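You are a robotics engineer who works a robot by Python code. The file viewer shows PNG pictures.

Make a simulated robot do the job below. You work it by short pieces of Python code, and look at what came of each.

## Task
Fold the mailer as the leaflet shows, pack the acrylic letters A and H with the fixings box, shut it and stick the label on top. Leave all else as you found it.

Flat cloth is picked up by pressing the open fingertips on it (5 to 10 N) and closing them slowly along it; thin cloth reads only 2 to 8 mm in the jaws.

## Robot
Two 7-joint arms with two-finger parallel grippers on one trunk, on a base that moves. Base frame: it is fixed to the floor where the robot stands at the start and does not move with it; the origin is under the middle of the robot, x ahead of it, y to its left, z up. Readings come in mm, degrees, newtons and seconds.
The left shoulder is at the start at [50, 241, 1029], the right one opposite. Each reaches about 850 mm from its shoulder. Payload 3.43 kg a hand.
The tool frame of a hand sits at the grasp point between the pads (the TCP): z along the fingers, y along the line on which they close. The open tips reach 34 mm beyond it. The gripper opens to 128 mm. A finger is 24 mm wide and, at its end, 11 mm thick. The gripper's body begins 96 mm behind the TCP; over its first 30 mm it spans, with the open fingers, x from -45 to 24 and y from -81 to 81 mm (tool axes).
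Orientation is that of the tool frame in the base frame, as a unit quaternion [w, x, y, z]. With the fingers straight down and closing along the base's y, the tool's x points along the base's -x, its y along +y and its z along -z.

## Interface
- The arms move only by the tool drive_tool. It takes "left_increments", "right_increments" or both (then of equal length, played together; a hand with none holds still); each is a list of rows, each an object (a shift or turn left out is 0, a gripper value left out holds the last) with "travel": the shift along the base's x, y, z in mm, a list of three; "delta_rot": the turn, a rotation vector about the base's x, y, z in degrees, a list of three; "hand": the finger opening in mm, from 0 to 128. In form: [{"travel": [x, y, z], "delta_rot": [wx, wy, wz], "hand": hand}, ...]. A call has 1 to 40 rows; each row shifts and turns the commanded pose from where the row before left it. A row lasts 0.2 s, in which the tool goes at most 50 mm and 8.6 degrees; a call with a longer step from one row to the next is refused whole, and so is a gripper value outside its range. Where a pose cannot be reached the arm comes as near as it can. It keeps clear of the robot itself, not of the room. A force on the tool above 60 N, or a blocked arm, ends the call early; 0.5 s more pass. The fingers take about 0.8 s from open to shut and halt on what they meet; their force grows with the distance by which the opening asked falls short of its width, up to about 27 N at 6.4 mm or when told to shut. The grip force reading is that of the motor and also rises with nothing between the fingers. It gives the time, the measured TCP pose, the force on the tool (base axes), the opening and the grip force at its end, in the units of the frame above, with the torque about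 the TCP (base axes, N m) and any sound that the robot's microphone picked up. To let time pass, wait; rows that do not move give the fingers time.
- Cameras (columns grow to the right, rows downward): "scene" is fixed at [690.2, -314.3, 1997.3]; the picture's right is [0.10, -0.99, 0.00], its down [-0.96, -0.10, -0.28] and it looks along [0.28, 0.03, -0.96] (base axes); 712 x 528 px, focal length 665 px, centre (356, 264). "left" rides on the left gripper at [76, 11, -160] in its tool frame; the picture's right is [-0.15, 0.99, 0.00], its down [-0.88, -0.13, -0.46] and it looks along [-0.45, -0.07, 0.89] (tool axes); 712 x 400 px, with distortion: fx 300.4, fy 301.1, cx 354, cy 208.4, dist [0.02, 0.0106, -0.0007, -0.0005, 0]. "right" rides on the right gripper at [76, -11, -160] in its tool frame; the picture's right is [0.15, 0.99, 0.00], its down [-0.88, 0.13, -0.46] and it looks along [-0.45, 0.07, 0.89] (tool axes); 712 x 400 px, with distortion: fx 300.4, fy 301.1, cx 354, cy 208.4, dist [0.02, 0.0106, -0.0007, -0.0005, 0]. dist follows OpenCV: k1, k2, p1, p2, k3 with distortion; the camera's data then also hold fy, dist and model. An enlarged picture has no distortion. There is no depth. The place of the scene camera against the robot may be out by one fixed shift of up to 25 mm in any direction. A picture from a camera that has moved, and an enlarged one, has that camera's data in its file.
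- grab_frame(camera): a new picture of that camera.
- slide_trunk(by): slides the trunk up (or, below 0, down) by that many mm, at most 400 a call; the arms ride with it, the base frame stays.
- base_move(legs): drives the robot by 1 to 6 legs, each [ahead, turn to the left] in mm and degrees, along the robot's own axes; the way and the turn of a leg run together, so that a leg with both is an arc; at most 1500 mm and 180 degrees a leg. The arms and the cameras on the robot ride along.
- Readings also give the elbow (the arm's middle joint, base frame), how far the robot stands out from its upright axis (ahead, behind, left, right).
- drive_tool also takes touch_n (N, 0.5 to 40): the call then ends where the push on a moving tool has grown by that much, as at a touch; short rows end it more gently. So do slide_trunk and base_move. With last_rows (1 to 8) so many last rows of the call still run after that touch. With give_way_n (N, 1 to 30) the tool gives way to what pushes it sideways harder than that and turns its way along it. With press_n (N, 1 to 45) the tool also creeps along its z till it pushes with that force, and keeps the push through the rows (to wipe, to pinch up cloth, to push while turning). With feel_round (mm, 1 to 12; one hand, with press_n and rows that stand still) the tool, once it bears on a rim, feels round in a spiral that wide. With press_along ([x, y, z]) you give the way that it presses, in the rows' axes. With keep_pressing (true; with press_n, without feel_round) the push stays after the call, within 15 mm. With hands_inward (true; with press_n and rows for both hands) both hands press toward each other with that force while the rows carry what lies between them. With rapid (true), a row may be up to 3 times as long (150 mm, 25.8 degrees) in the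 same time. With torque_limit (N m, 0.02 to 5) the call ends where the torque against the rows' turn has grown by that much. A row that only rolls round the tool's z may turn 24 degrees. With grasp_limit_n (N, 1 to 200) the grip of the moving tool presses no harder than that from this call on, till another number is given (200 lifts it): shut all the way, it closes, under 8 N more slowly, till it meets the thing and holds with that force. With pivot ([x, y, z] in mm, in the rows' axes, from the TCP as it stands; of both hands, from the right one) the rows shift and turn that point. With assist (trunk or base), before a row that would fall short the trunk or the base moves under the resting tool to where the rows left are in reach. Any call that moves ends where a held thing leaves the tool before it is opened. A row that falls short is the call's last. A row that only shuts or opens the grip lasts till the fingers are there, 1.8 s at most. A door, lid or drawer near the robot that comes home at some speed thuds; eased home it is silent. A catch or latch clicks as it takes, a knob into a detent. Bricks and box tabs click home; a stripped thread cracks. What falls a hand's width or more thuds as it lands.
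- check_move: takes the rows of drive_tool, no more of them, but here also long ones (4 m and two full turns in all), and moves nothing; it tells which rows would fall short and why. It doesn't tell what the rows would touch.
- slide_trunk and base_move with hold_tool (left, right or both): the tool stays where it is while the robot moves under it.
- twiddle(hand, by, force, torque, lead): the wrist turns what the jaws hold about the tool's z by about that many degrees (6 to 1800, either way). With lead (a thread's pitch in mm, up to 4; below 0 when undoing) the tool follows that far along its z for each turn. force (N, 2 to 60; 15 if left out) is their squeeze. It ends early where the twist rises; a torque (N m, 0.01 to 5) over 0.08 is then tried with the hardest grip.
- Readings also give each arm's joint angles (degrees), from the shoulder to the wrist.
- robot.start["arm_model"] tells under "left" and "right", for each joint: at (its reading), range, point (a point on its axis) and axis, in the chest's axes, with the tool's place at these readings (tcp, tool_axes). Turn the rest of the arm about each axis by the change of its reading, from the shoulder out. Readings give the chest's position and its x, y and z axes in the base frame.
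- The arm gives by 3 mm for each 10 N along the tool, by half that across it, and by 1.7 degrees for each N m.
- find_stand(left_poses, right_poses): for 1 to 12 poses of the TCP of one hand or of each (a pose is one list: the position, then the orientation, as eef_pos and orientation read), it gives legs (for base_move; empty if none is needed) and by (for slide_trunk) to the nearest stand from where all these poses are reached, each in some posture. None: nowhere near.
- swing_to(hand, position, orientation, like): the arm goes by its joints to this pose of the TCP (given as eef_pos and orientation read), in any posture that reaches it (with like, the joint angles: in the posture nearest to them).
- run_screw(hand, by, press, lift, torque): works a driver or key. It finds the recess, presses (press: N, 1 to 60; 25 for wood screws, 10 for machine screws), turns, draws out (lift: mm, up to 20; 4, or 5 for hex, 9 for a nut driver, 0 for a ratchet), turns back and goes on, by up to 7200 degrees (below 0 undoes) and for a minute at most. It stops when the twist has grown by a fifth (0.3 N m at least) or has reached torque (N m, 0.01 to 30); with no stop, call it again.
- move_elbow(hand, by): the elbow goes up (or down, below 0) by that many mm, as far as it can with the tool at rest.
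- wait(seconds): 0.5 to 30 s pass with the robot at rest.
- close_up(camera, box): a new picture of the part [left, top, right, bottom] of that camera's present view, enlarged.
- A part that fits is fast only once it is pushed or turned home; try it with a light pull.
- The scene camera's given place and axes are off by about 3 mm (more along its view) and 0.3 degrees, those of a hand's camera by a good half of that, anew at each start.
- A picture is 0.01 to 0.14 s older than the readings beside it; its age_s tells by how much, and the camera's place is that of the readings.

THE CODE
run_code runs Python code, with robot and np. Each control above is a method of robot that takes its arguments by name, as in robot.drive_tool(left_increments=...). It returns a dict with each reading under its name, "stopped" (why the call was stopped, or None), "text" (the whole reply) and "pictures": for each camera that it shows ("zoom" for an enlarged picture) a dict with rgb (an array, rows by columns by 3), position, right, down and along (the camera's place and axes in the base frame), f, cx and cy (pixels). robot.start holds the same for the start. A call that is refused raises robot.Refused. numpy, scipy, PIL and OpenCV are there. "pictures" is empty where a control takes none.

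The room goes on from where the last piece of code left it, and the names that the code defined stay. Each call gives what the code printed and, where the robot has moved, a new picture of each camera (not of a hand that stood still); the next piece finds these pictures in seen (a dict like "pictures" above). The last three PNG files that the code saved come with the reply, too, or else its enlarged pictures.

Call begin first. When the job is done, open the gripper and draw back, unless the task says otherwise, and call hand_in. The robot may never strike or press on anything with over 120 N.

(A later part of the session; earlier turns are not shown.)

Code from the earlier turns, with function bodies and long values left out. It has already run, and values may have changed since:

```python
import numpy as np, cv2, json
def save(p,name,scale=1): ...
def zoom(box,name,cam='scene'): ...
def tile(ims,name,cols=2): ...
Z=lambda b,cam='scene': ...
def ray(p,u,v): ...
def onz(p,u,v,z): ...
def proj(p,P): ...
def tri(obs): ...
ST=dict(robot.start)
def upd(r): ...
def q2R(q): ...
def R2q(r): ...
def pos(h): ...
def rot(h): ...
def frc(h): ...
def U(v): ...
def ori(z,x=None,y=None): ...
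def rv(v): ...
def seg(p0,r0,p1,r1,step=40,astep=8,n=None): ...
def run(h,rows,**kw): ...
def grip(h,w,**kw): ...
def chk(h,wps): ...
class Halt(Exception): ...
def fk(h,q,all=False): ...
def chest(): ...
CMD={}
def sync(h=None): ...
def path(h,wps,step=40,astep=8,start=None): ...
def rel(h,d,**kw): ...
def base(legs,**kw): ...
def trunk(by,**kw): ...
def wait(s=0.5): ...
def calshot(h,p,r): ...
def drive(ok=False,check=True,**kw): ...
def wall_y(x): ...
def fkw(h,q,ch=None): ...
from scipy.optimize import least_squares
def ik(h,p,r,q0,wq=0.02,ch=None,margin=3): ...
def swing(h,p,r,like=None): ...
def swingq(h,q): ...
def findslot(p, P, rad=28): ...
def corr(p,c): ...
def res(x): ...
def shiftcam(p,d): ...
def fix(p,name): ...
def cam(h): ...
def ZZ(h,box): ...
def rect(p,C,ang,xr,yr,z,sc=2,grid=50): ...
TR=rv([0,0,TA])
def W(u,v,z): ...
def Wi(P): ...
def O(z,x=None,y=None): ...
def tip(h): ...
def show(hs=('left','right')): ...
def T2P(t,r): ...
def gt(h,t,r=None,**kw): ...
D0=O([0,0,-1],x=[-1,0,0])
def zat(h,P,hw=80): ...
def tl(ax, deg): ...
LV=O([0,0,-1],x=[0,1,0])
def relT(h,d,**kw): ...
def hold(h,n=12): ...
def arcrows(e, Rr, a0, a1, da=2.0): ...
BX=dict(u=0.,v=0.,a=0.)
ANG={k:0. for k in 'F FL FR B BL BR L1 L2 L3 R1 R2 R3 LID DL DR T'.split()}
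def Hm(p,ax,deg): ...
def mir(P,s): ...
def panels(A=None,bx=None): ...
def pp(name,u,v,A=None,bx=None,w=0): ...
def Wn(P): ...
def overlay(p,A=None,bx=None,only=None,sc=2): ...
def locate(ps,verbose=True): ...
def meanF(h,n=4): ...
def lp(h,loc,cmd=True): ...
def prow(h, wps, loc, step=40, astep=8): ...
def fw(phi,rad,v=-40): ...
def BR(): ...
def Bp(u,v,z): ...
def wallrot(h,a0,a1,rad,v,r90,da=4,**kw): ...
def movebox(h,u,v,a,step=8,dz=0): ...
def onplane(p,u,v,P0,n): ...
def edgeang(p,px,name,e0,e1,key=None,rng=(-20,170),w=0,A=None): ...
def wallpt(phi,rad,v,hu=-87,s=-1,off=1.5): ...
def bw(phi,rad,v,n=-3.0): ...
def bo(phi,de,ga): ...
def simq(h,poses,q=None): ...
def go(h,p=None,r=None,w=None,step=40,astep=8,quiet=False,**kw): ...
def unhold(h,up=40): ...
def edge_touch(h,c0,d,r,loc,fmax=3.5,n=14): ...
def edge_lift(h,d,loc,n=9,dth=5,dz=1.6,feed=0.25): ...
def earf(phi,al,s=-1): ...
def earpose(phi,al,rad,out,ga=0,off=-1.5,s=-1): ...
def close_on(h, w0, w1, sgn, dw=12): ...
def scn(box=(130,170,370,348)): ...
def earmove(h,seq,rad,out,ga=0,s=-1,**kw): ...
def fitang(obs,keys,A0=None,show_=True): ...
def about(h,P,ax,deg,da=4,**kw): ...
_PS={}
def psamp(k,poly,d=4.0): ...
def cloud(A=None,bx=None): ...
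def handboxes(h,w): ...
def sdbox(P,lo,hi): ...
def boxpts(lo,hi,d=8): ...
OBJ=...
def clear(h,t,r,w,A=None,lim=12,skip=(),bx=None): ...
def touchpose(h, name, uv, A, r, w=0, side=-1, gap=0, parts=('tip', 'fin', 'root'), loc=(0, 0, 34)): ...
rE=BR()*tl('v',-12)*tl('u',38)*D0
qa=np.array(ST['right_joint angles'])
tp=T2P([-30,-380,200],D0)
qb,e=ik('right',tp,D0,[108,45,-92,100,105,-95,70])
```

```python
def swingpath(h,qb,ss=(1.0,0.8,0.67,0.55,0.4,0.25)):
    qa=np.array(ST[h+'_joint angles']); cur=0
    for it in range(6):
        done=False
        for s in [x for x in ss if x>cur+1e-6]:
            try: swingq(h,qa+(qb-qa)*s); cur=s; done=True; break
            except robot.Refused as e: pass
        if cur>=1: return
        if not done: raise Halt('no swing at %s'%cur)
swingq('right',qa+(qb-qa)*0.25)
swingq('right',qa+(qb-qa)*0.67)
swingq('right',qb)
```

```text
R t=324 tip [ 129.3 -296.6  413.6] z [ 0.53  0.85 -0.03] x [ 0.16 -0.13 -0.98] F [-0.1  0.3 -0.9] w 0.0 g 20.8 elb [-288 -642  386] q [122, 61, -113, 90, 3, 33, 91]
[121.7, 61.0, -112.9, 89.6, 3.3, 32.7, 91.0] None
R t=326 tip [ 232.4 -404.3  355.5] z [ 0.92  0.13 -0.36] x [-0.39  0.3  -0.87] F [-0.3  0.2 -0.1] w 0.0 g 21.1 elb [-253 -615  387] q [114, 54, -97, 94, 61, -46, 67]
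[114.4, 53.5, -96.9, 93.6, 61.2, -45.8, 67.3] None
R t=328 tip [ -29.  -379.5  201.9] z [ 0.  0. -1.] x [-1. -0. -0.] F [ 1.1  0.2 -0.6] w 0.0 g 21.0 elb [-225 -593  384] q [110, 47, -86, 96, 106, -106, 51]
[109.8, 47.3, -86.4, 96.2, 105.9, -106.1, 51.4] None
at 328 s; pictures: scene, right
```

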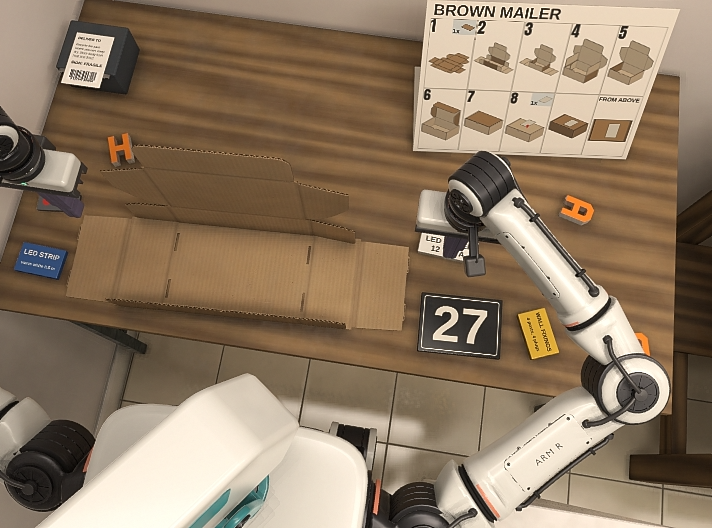

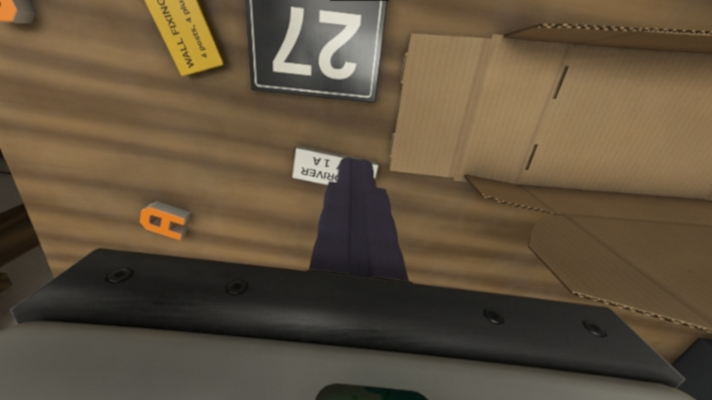

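```python
def holdat(h,u,v,w=100,r=None,n=12,zin=130):
    r=BR()*D0 if r is None else r
    for z in (zin,0): 
        c=clear(h,Bp(u,v,z),r,w,skip=('base',)); c=[x for x in c if not x.startswith('table/tip')]
        if c: print('holder clearance',z,c)
    gt(h,Bp(u,v,zin),r,w=w,quiet=True); gt(h,Bp(u,v,10),r,quiet=True); hold(h,n)
holdat('left',-15,55)
locate([scn(),cam('left')])
def pushplan(h,name,uv,angs,r,key=None,A0=None,w=0,verbose=True,**kw):
    key=key or name; out=[]
    for a in angs:
        A={**(A0 or {}),key:a}; rr=r(a) if callable(r) else r
        t=touchpose(h,name,uv,A,rr,w,**kw); c=[x for x in clear(h,t,rr,w,A,lim=6) if not x.startswith((name+'/tip',name+'/fin'))]
        if c and verbose: print(a,t,c)
        out.append((t,rr))
    return out
def runT(h,wps,step=8,astep=5,**kw):
    res=run(h,prow(h,wps,[0,0,34],step=step,astep=astep),**kw); show(h); return res
rE=BR()*tl('v',-10)*tl('u',43)*D0
P=pushplan('right','BR',(87+45,-131-58),[-5]+list(range(10,126,10))+[125],rE)
runT('right',[(P[0][0]+[0,-70,60],rE)],step=30,astep=8); runT('right',[(P[0][0]+[0,-50,10],rE),P[0]],step=15)
runT('right',P[1:7]); runT('right',P[7:])
a=overlay(scn((230,170,400,296)),{'BR':125},sc=1)
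runT('right',P[7:-1][::-1])
tile([a,overlay(scn((230,170,400,296)),{'BR':88},sc=1)],'a.png')
```

```text
>> stopped in row 6 (left hand): the force on the tool changed by as much as was asked; the commanded pose now lies on the row's line, as far along as the tool got
L t=334 tip [-82.1  45.2   2. ] z [ 0.  0. -1.] x [-1.   -0.05 -0.  ] F [-1.5  2.5 11.4] w 99.2 g 0.0 elb [-207  313  329] q [97, 46, -105, 116, 90, -79, 72]
[(0, [-59.9, -13.0]), (1, [-58.4, -8.1]), (0, [-59.3, -12.3]), (1, [-58.4, -8.0]), (2, [-72.1, -12.5])]
box [-65.53, -10.41, 2.93]
120 [ -30.1 -122.8   44.7] ['DR/block 3.9']
125 [ -29.4 -118.8   44.7] ['DR/block 2.3']
R t=335 tip [  57.4 -261.7  106.3] z [ 0.09  0.69 -0.72] x [-0.98 -0.05 -0.17] F [-0.2  0.3  0.1] w 0.0 g 21.1 elb [-220 -601  274] q [82, 50, -79, 87, 118, -66, 23]
R t=337 tip [  56.7 -190.3   45.2] z [ 0.1   0.68 -0.72] x [-0.98 -0.05 -0.17] F [ 0.4  0.7 -0.2] w 0.0 g 21.4 elb [-196 -570  252] q [77, 42, -82, 87, 111, -56, 27]
R t=340 tip [  -7.5 -190.8   48.4] z [ 0.12  0.68 -0.73] x [-0.98 -0.03 -0.19] F [  8.9 -16.2   4.7] w 0.0 g 20.7 elb [-227 -607  253] q [76, 51, -83, 106, 104, -50, 40]
R t=344 tip [ -29.9 -118.9   47.1] z [ 0.09  0.69 -0.72] x [-0.98 -0.05 -0.18] F [-0.6 -2.6  0.4] w 0.0 g 21.0 elb [-194 -571  254] q [78, 42, -87, 108, 96, -47, 53]
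R t=347 tip [ -20.  -172.6   46.4] z [ 0.09  0.69 -0.72] x [-0.98 -0.05 -0.18] F [-0.2  0.4  0.4] w 0.0 g 21.6 elb [-222 -599  255] q [78, 49, -86, 107, 104, -49, 42]
at 347 s; pictures: scene, right, left, a.png
```

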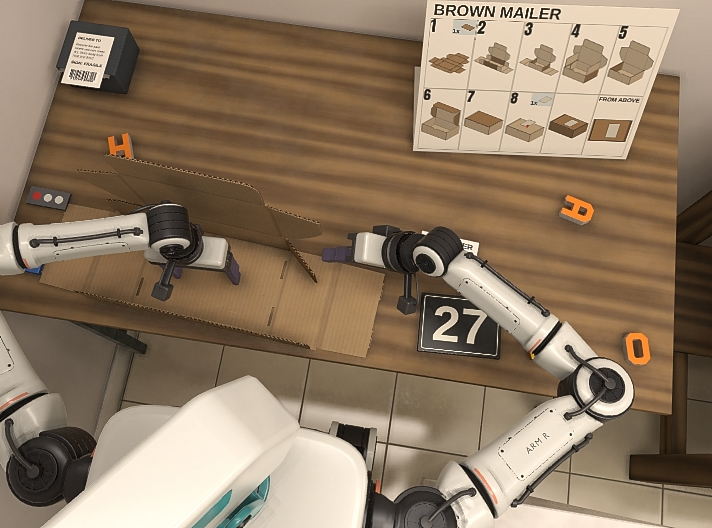

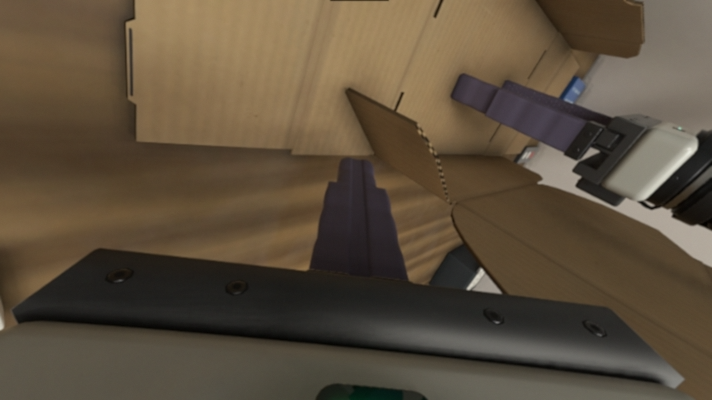

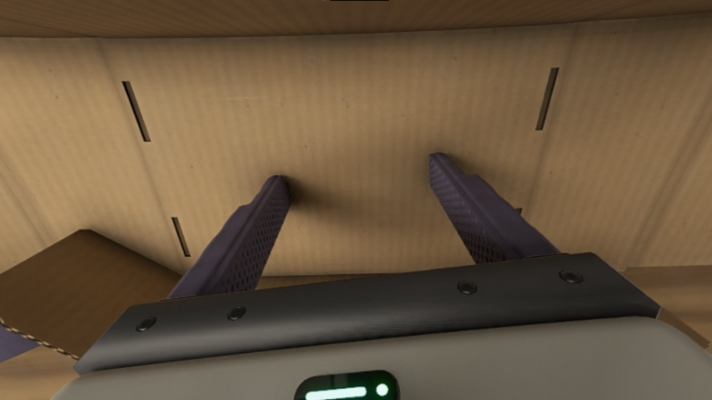

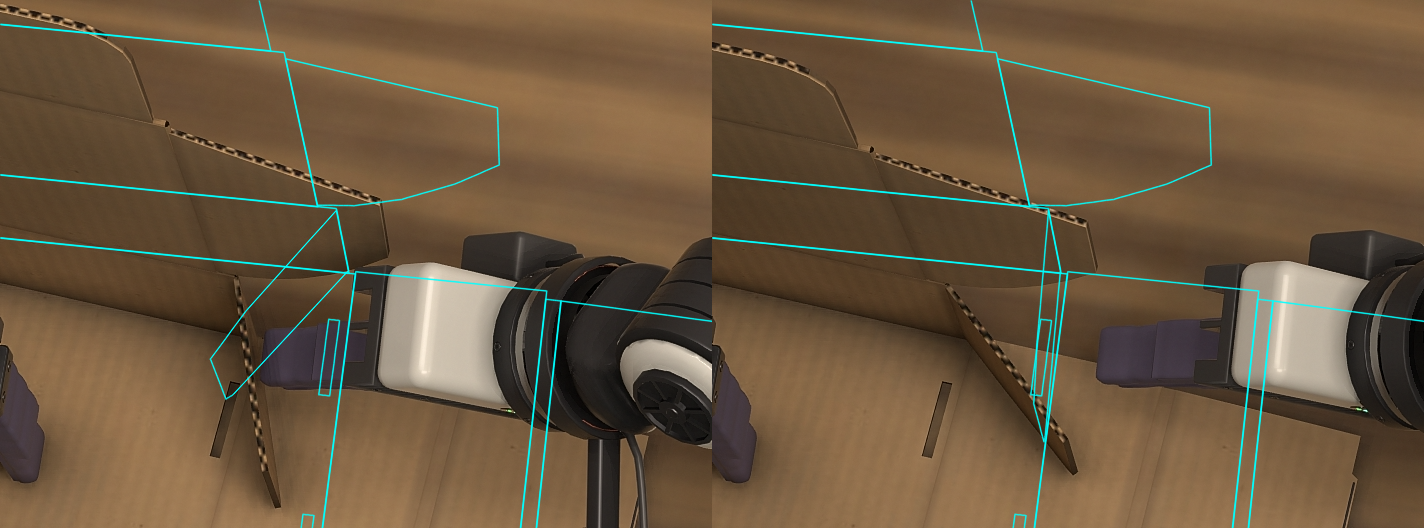

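```python
relT('right',[-10,-70,80],step=20)
def locate_px(p,pts):
    loc=np.array([[-46,-127],[46,-127],[-46,127],[46,127.]]); got=[(j,Wi(onz(p,u,v,782.5))[:2]) for j,(u,v) in pts.items()]
    s=least_squares(lambda x: np.concatenate([rv([0,0,x[2]]).apply([*loc[j],0])[:2]+x[:2]-g for j,g in got]),[0,0,0]); BX.update(u=s.x[0],v=s.x[1],a=s.x[2]); print('box',np.round(s.x,2).tolist(),s.fun)
locate_px(cam('left'),{0:(136,111),1:(180,237),2:(547,99)})
locate([scn(),cam('left')])
save(overlay(scn((0,140,420,380)),{'BR':55,'B':93}),'a.png')
```

```text
R t=348 tip [ -30.6 -243.8  125.7] z [ 0.1   0.69 -0.72] x [-0.98 -0.05 -0.18] F [ 0.3  0.  -0.2] w 0.0 g 21.3 elb [-265 -638  285] q [85, 61, -80, 110, 116, -60, 37]
box [-86.35, 36.92, -4.25] [ 0.2 -0.2 -0.4  0.6  0.2 -0.4]
[(0, [-96.1, 40.2]), (0, [-96.1, 40.7]), (1, [-94.2, 33.5]), (2, [-76.7, 40.2])]
box [-86.15, 36.77, -4.23]
at 348 s; pictures: scene, right, a.png
```

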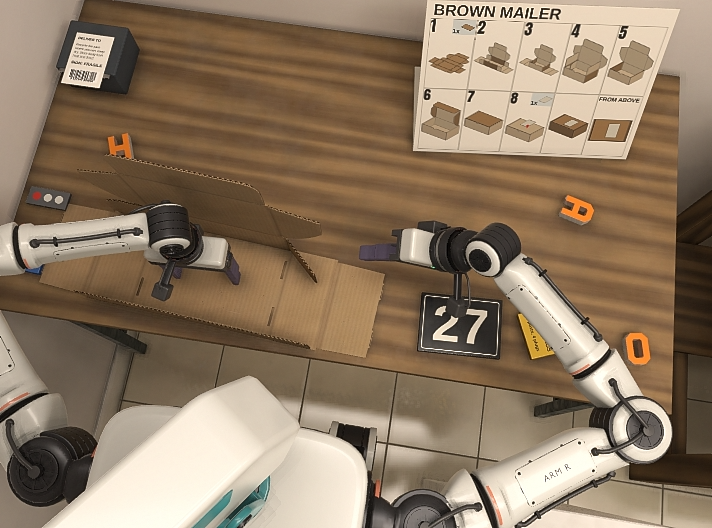

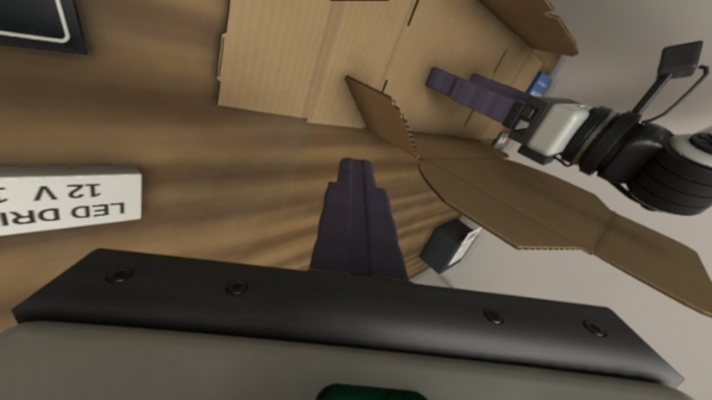

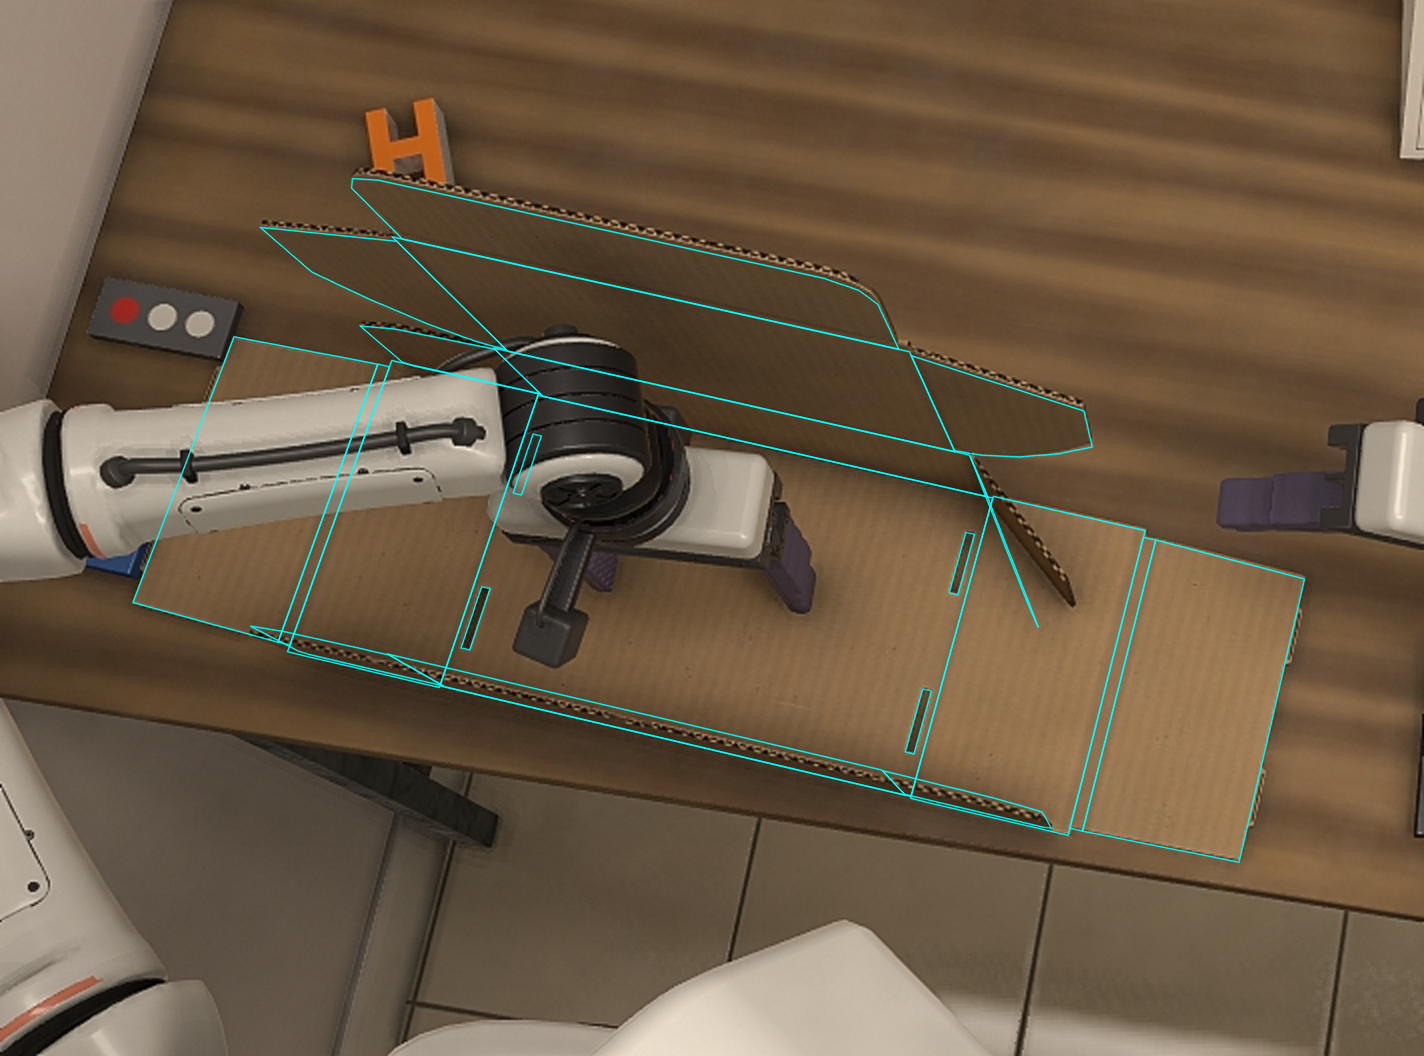

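```python
def drag(h,u,v,a,n=8,step=6):
    sync(h); p,r=CMD[h]; l=rv([0,0,-BX['a']]).apply(Wi(p)-[BX['u'],BX['v'],0]); r2=rv([0,0,a-BX['a']])*r
    BX.update(u=u,v=v,a=a); rows=[{}]*3+path(h,[(W(*Bp(*l)),r2)],step=step,astep=1.5)+[{}]*2
    run(h,rows,press_n=n,press_along=[0,0,-1],keep_pressing=True); show(h)
drag('left',-62,3,0)
locate([scn(),cam('left')])
Sp=scn((200,160,400,308))
save(overlay(Sp,{'BR':43,'B':92}),'a.png')
```

```text
L t=351 tip [-59.   11.3   1.4] z [-0.  0. -1.] x [-0.99 -0.12 -0.  ] F [-1.9  2.8  7.8] w 99.7 g 0.1 elb [-176  284  321] q [96, 39, -102, 109, 92, -80, 77]
[]
at 351 s; pictures: scene, left, a.png
```

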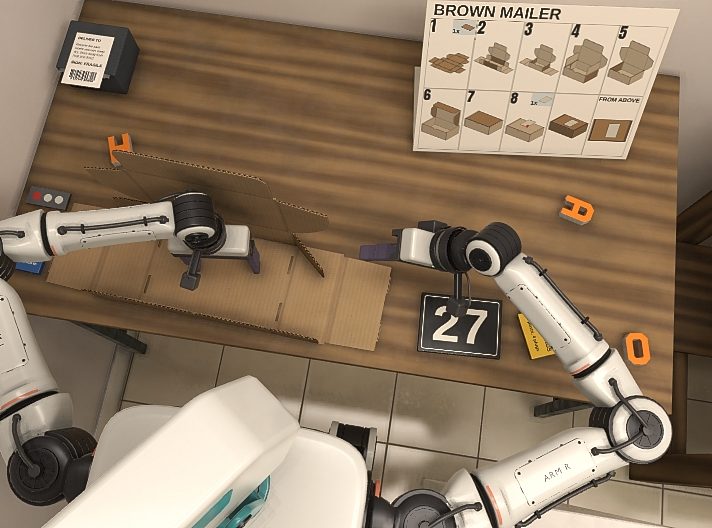

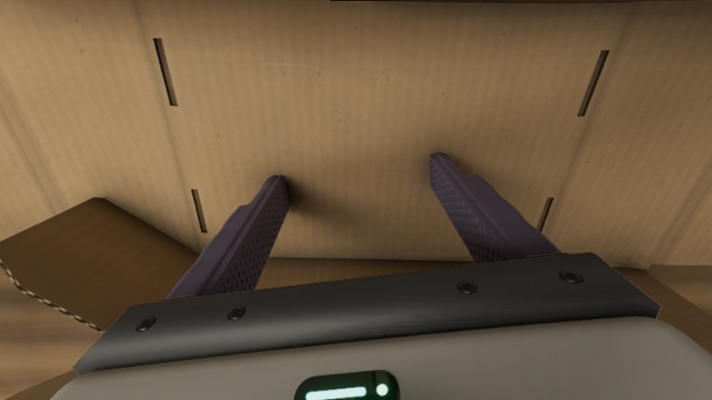

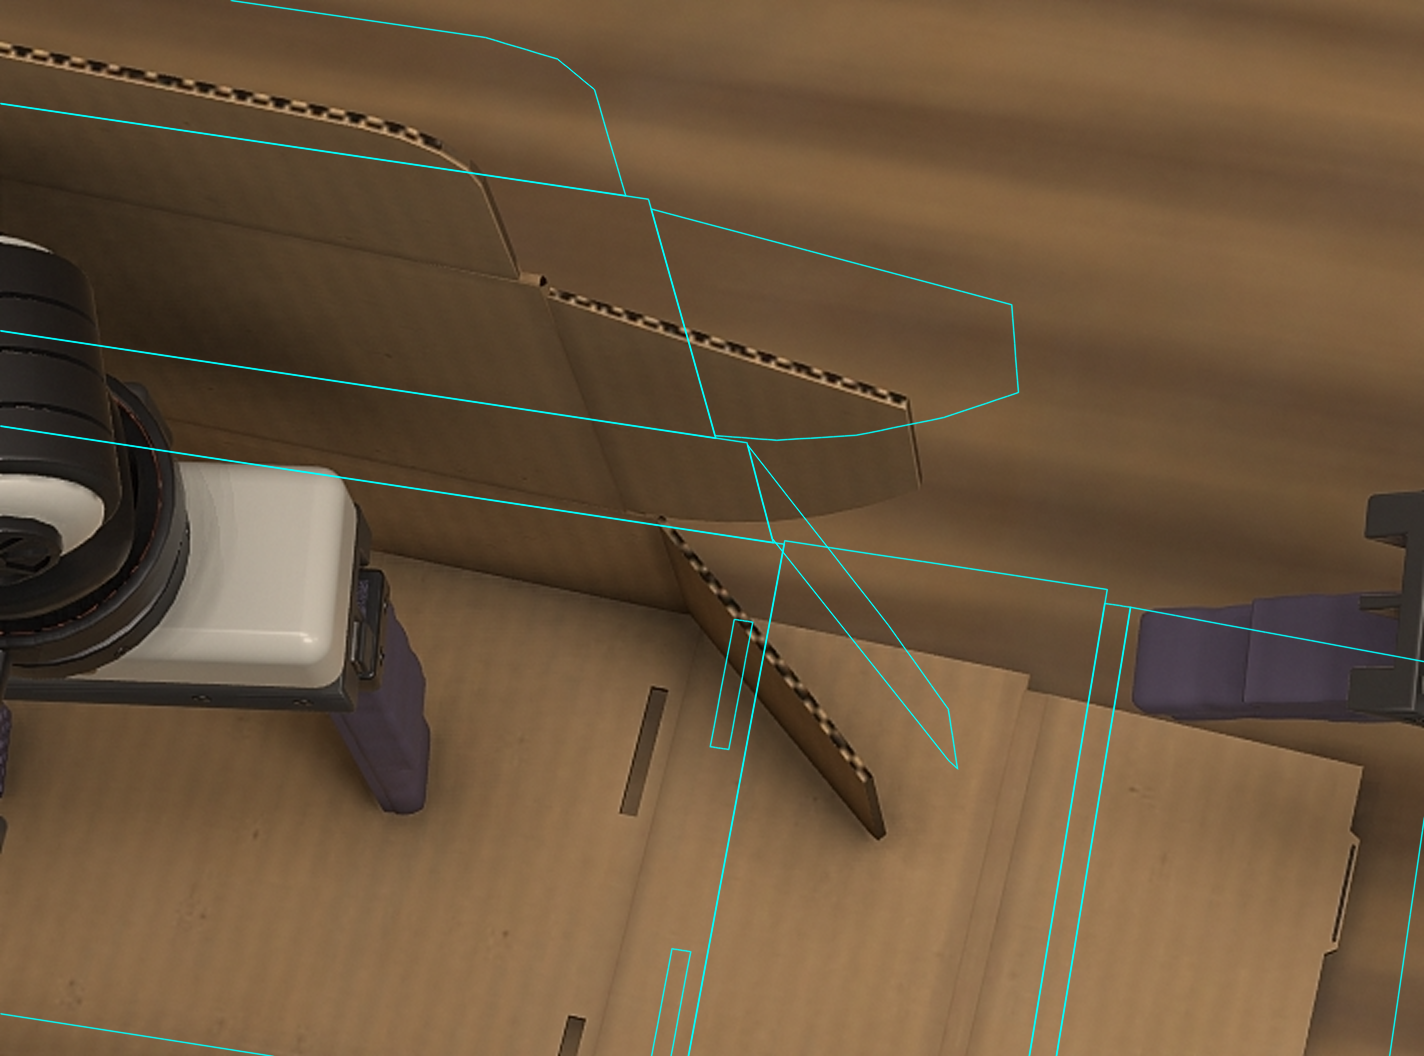

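```python
def locate(ps,rad=45,verbose=True):
    loc=np.array([[-46,-127],[46,-127],[-46,127],[46,127.]]); got=[]
    for p in ps:
        for j in range(4):
            c0=pp('base',*loc[j]); g=np.arange(-rad-20,rad+20,0.33); g2=np.arange(-rad,rad,0.33); X,Y=np.meshgrid(g,g2,indexing='ij')
            Pw=Wn(np.stack([c0[0]+X.ravel(),c0[1]+Y.ravel(),np.full(X.size,0.3)],1)); 
            d=Pw-p['position']; dep=d@p['along']
            if (dep<20).any(): continue
            sub=Pw.reshape(*X.shape,3)[::8,::8]; uv=proj(p,sub.reshape(-1,3)).reshape(*sub.shape[:2],2).astype(np.float32)
            iu,iv=np.meshgrid(np.arange(X.shape[1])/8,np.arange(X.shape[0])/8)
            from scipy.ndimage import map_coordinates as mc
            mx=mc(uv[...,0],[iv,iu],order=1,mode='nearest').astype(np.float32); my=mc(uv[...,1],[iv,iu],order=1,mode='nearest').astype(np.float32)
            im=cv2.remap(p['rgb'][:,:,0].astype(np.float32),mx,my,cv2.INTER_LINEAR,borderValue=0)
            bg=cv2.morphologyEx(im,cv2.MORPH_CLOSE,np.ones((1,31))); m=((im<0.78*bg)&(bg>50)).astype(np.uint8)
            n,lab,st,ce=cv2.connectedComponentsWithStats(m); best=None
            for k in range(1,n):
                if 80<st[k,4]*0.109<260 or 50<st[k,4]*0.109<260:
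                    (cx,cy),(a,b),an=cv2.minAreaRect(np.argwhere(lab==k).astype(np.float32)); Lg,Wd=max(a,b)*0.33,min(a,b)*0.33
                    if 33<Lg<38.5 and 2.5<Wd<7.5 and st[k,3]*0.33>30:
                        c=c0[:2]+[g[0]+cx*0.33,g2[0]+cy*0.33]
                        if best is None or np.linalg.norm(c-c0[:2])<np.linalg.norm(best-c0[:2]): best=c
            if best is not None and abs(best[0]-c0[0])<44: got.append((j,best))
    if len({j for j,g in got})>=2:
        s=least_squares(lambda x: np.concatenate([rv([0,0,x[2]]).apply([*loc[j],0])[:2]+x[:2]-g for j,g in got]),[BX['u'],BX['v'],BX['a']],loss='soft_l1'); BX.update(u=s.x[0],v=s.x[1],a=s.x[2]); print('box',np.round(s.x,1).tolist(),'slots',[j for j,g in got],'res %.1f'%np.abs(s.fun).max())
    else: print('NOT LOCATED',got)
unhold('left',125)
locate([scn(),cam('left')])
ANG.update(BR=43,B=92)
gt('left',Bp(-87,45,125),BR()*LV,w=40)
locate([scn(),cam('left')])
save(overlay(cam('left')),'a.png')
```

```text
resync left [0.6 0.9 5. ]
L t=353 tip [-59.6  10.4 121.4] z [-0.  0. -1.] x [-0.99 -0.12 -0.  ] F [-0.6  1.1 -0.2] w 99.7 g 0.1 elb [-189  281  370] q [108, 39, -94, 107, 105, -93, 75]
box [-76.0, 25.8, -3.2] slots [0, 1, 2, 0, 1, 2] res 1.5
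L t=356 tip [-158.9   78.   126.7] z [ 0.  0. -1.] x [0.05 1.   0.  ] F [-0.1  0.2  1.1] w 40.5 g 0.1 elb [-256  359  349] q [104, 58, -84, 131, 107, -98, -19]
box [-76.7, 24.2, -3.3] slots [0, 1, 2, 3] res 1.0
at 356 s; pictures: scene, left, a.png
```

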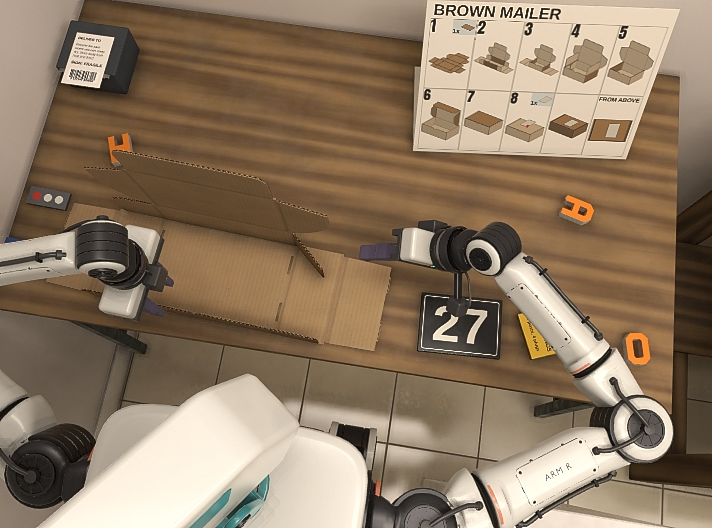

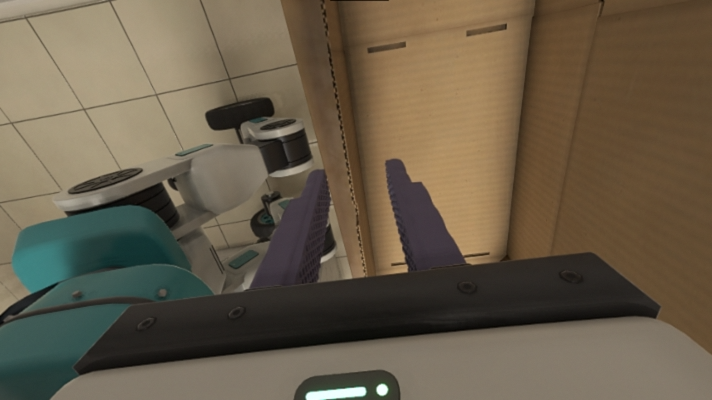

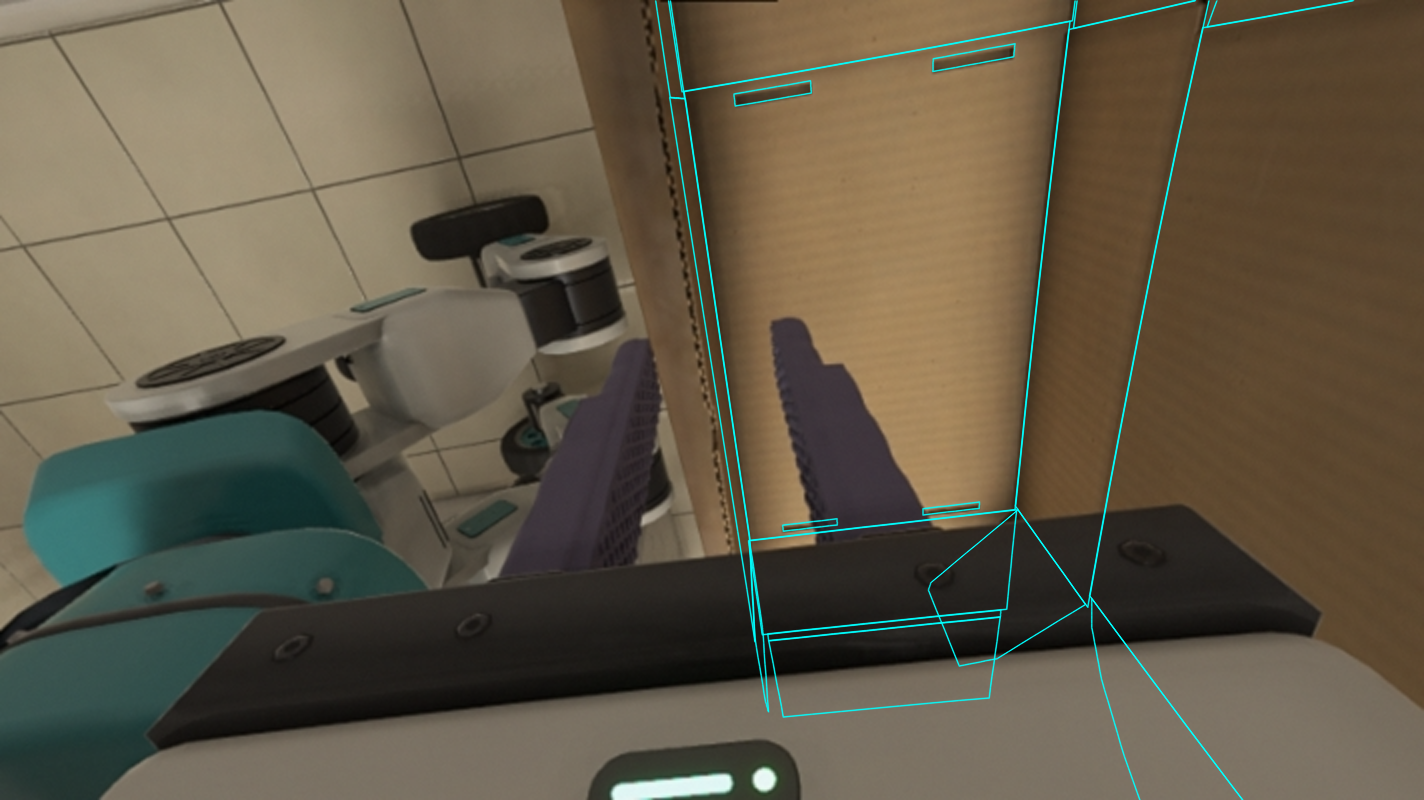

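```python
gt('left',Bp(-88.5,45,20),BR()*LV,step=20)
grip('left',0)
movebox('left',-62,3,0,step=5)
locate([scn(),cam('left')])
save(overlay(scn((0,140,420,380))),'a.png')
```

```text
L t=358 tip [-162.3   76.9   21.8] z [-0.  0. -1.] x [0.05 1.   0.  ] F [-0.5  0.4  0.7] w 40.5 g 0.0 elb [-258  360  307] q [93, 59, -95, 134, 89, -87, -18]
L t=358 tip [-162.2   76.9   21.7] z [-0.  0. -1.] x [0.05 1.   0.  ] F [0.5 0.2 0.4] w 2.6 g 27.4 elb [-258  360  307] q [93, 59, -95, 134, 89, -87, -18]
L t=360 tip [-151.    49.2   20.5] z [-0. -0. -1.] x [-0.  1. -0.] F [-0.2  0.3  0.1] w 2.6 g 27.3 elb [-229  340  308] q [92, 53, -95, 131, 89, -87, -11]
box [-63.9, 2.5, 0.1] slots [0, 1, 2, 3] res 1.0
at 360 s; pictures: scene, left, a.png
```

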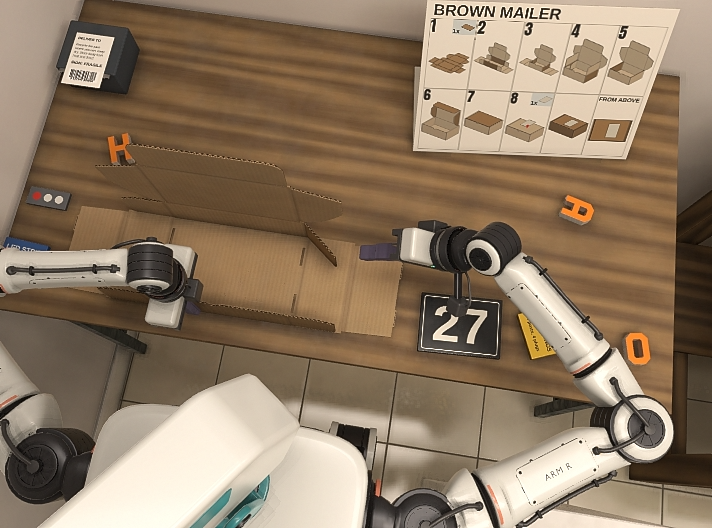

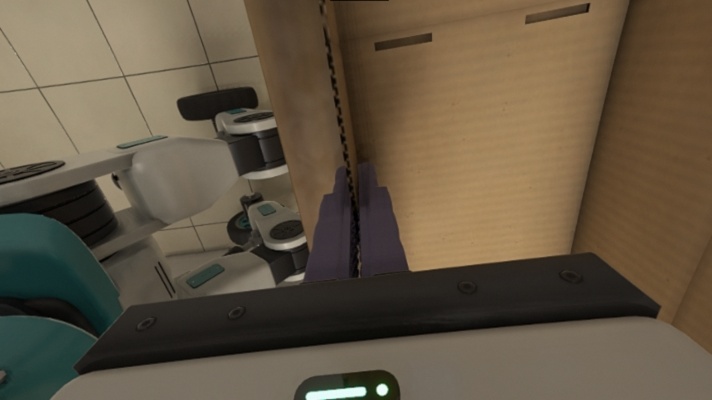

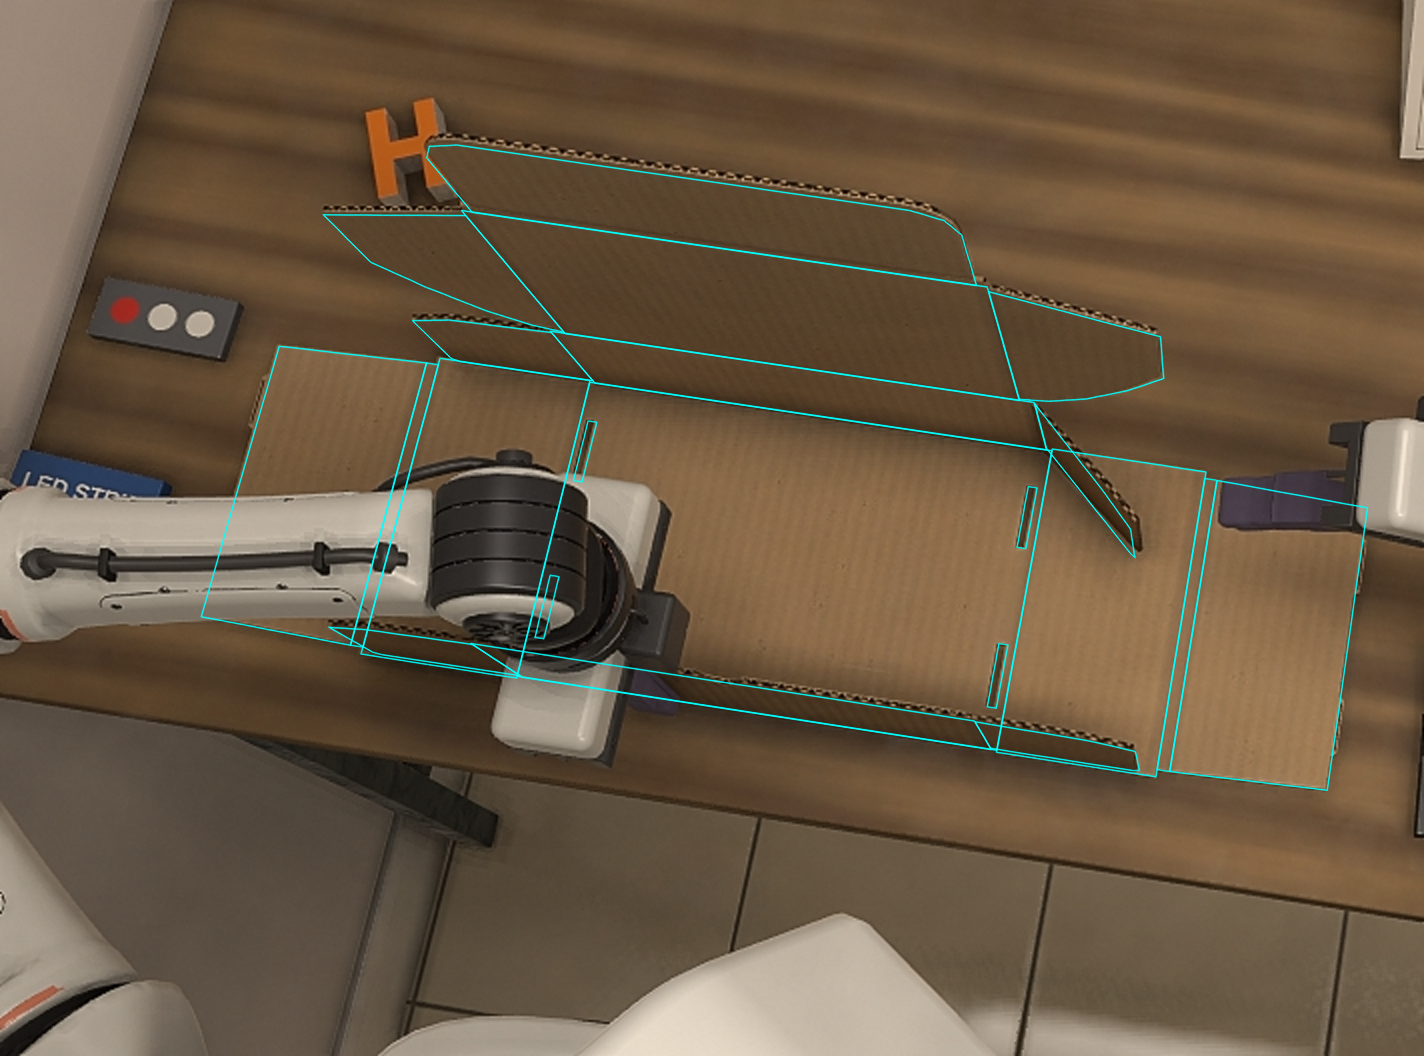

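```python
relT('left',[0,0,-2.5])
ANG.update(BR=42,B=91.5,F=90)
def guarded(h,wps,n=5,step=5,astep=5,loc=(0,0,34)):
    res=run(h,prow(h,wps,list(loc),step=step,astep=astep),touch_n=n); show(h)
    if res['stopped']: raise Halt('guard')
    return res
rE=BR()*tl('v',-12)*tl('u',40)*D0
P=pushplan('right','BR',(87+20,-131-62),[25,40,50,60,70,80,90,100,110,118,126],rE)
runT('right',[(P[0][0]+[0,-25,40],rE)],step=30); guarded('right',P[:1])
guarded('right',P[1:6]); guarded('right',P[6:])
a=overlay(scn((230,170,400,296)),{'BR':126},sc=1)
runT('right',P[4:-1][::-1])
tile([a,overlay(scn((230,170,400,296)),{'BR':88},sc=1)],'a.png')
```

```text
L t=360 tip [-150.9   49.    20.4] z [-0. -0. -1.] x [-0.  1. -0.] F [-0.9 -1.7  5.4] w 2.6 g 26.6 elb [-229  340  308] q [92, 53, -95, 131, 89, -87, -11]
R t=362 tip [  14.4 -218.4   61.7] z [ 0.16  0.64 -0.75] x [-0.98 -0.   -0.21] F [ 0.1 -0.1  0.2] w 0.0 g 20.8 elb [-233 -613  267] q [80, 52, -84, 104, 104, -52, 39]
R t=365 tip [  12.1 -192.7   20.3] z [ 0.16  0.65 -0.75] x [-0.98 -0.   -0.21] F [-1.4 -1.2  0.5] w 0.0 g 20.9 elb [-221 -597  256] q [77, 49, -88, 103, 100, -47, 41]
R t=368 tip [ -35.3 -151.1   19.8] z [ 0.16  0.64 -0.75] x [-0.98 -0.   -0.21] F [ 1.9 -0.5 -0.6] w 0.0 g 20.5 elb [-215 -591  254] q [78, 47, -90, 114, 87, -44, 58]
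R t=371 tip [ -37.  -105.1   20. ] z [ 0.16  0.64 -0.75] x [-0.98 -0.   -0.21] F [ 0.3 -1.6 -0.5] w 0.0 g 20.7 elb [-186 -557  250] q [78, 39, -91, 112, 81, -44, 67]
R t=374 tip [ -31.8 -162.1   18.7] z [ 0.16  0.64 -0.75] x [-0.98 -0.   -0.21] F [ 1.2 -0.  -0.6] w 0.0 g 21.2 elb [-220 -599  255] q [79, 48, -92, 113, 90, -43, 55]
at 374 s; pictures: scene, right, a.png
```

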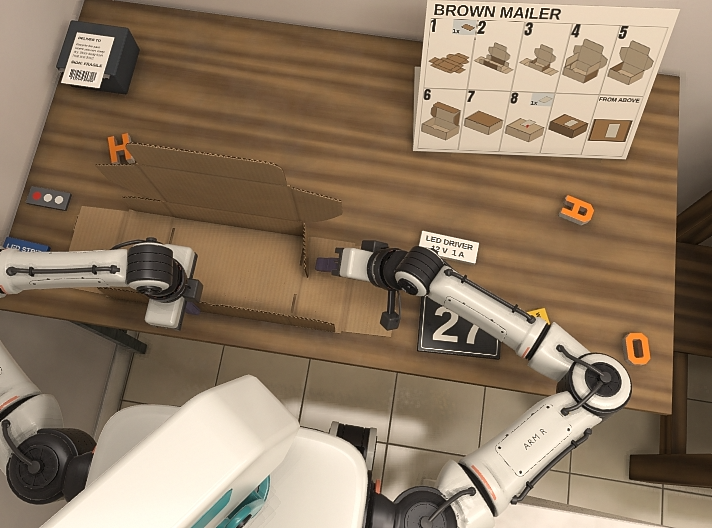

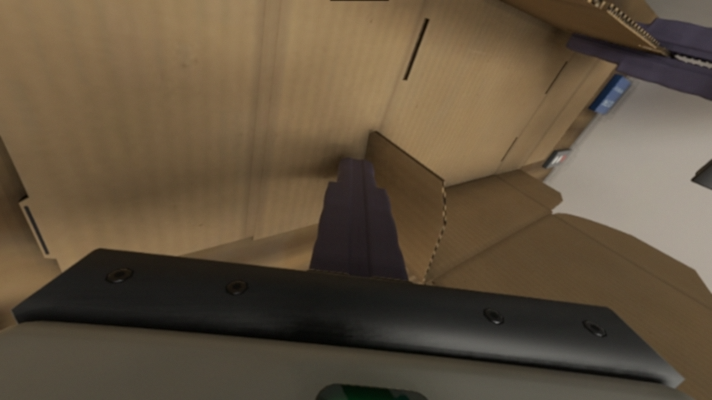

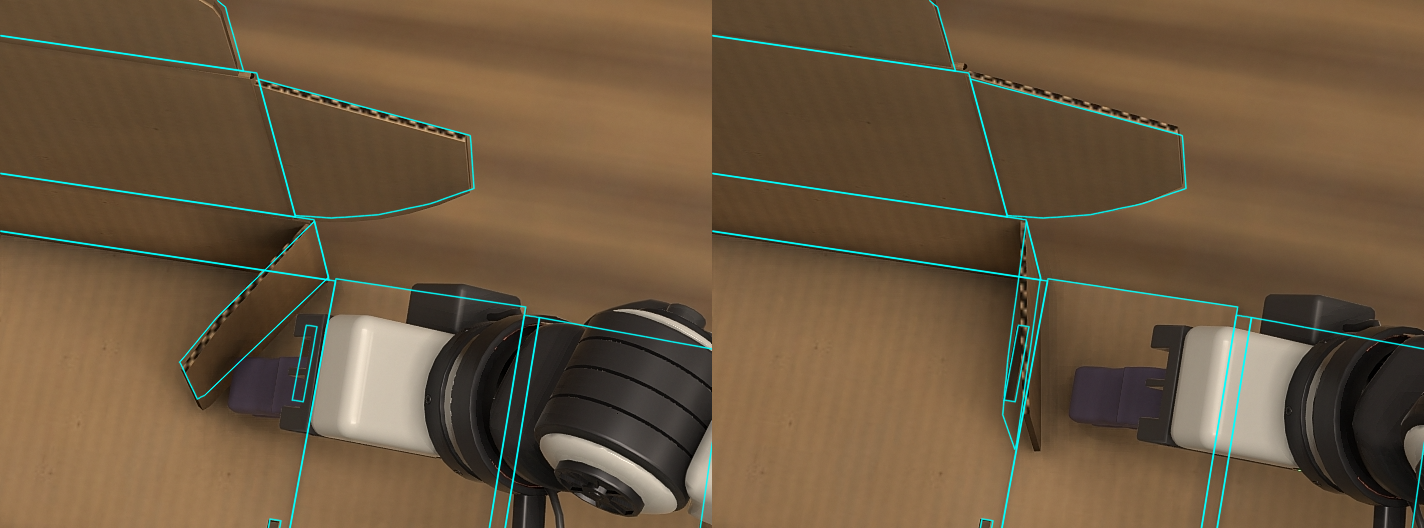

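```python
P2=pushplan('right','BR',(87+20,-131-62),[80,90,100,110,118,126,131,135],rE)
runT('right',P2[:5]); guarded('right',P2[5:]); runT('right',P2[:-1][::-1]+P[4:5])
ANG.update(BR=89)
a=overlay(scn((230,200,400,326)),sc=1)
rF=BR()*tl('v',3)*tl('u',18)*D0
PF=pushplan('right','FR',(-87-20,-131-62),[-8,0,10,20,30,40,50,60,70,80,90,100,110,118,126,131,135],rF)
print(PF[0][0],PF[-1][0])
tile([a],'a.png',1)
print(robot.check_move(right_increments=prow('right',[([-40,-260,130],rE),(PF[0][0]+[0,-45,110],rF),PF[0],PF[6],PF[-1]],[0,0,34],step=200,astep=40))['text'])
```

```text
131 [-33.5 -98.7  18.5] ['DR/block 3.7']
135 [-31.3 -94.9  18.6] ['DR/block 1.2']
R t=376 tip [ -38.4 -112.    20.2] z [ 0.16  0.64 -0.75] x [-0.98 -0.   -0.21] F [ 0.1 -0.3 -0.8] w 0.0 g 20.9 elb [-193 -566  255] q [78, 40, -92, 112, 81, -43, 66]
R t=377 tip [-32.8 -95.9  19.2] z [ 0.16  0.64 -0.75] x [-0.98 -0.   -0.21] F [ 0.3 -1.2 -0.8] w 0.0 g 20.7 elb [-178 -549  253] q [78, 37, -92, 110, 81, -44, 67]
R t=380 tip [ -32.2 -162.6   19.2] z [ 0.16  0.64 -0.75] x [-0.98 -0.   -0.21] F [-0.3 -0.6 -0.4] w 0.0 g 20.9 elb [-220 -595  260] q [77, 48, -91, 113, 89, -43, 55]
[-179.5 -187.3   20. ] [-94.8 -96.8  20. ]
every row is in reach
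at 380 s; pictures: scene, a.png
```

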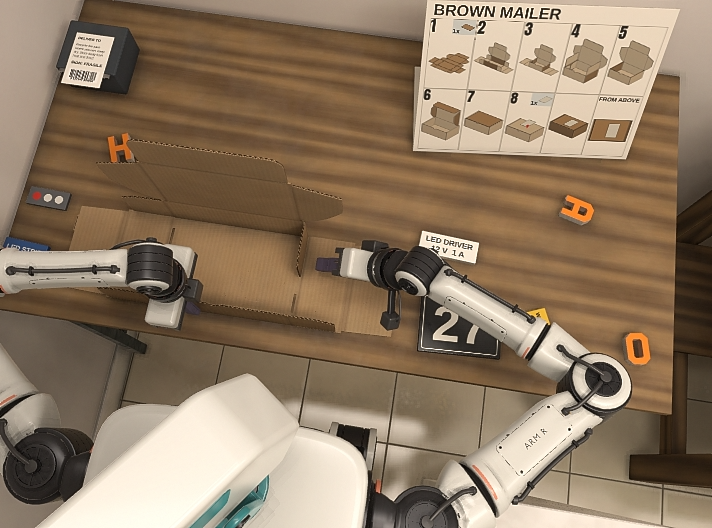

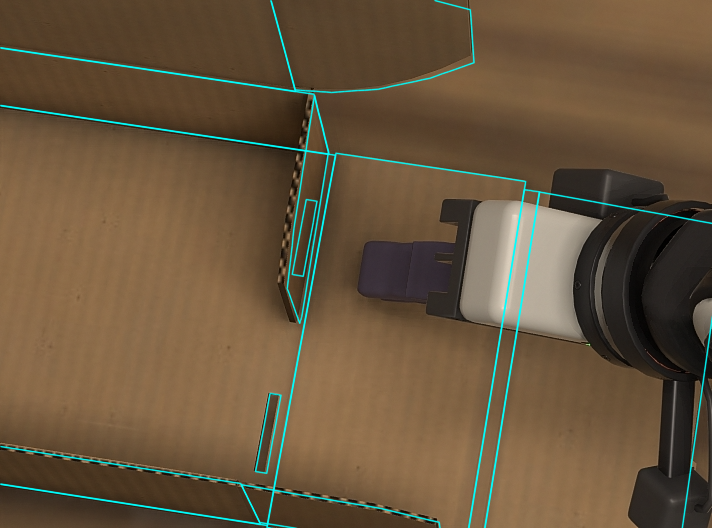

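```python
PF=pushplan('right','FR',(-87-20,-131-62),[-8,0,10,20,30,40,50,60,70,80,90,100,110,118,126,130,133],rF)
runT('right',[([-45,-250,115],rE),(PF[0][0]+[0,-45,110],rF),(PF[0][0]+[0,-10,40],rF)],step=30,astep=8)
guarded('right',PF[:8]); guarded('right',PF[8:]); runT('right',PF[8:-1][::-1])
ANG.update(FR=89)
relT('right',[0,-40,110],step=25)
save(overlay(scn((230,220,400,346))),'a.png')
```

```text
R t=384 tip [-180.7 -198.7   59.3] z [-0.05  0.31 -0.95] x [-1.   -0.    0.05] F [-1.  -1.3 -0.5] w 0.0 g 21.1 elb [-200 -583  325] q [94, 44, -92, 132, 96, -71, 87]
R t=390 tip [-106.8 -174.3   21.6] z [-0.05  0.31 -0.95] x [-1.   -0.    0.05] F [-1.2  0.3 -0.8] w 0.0 g 20.9 elb [-172 -544  304] q [90, 36, -95, 114, 95, -68, 77]
R t=394 tip [-94.3 -99.2  21.8] z [-0.05  0.31 -0.95] x [-1.   -0.    0.05] F [ 0.  -1.9  0. ] w 0.0 g 20.9 elb [-140 -478  303] q [88, 22, -94, 104, 92, -68, 82]
R t=398 tip [ -98.  -165.8   20.2] z [-0.05  0.31 -0.95] x [-1.   -0.    0.05] F [0.3 0.1 0.2] w 0.0 g 21.4 elb [-166 -540  301] q [87, 34, -94, 112, 93, -69, 76]
R t=400 tip [ -96.5 -206.   129.8] z [-0.05  0.31 -0.95] x [-1.   -0.    0.05] F [-0.5  0.4  0.3] w 0.0 g 21.3 elb [-190 -568  343] q [96, 41, -83, 113, 106, -82, 73]
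at 400 s; pictures: scene, right, a.png
```

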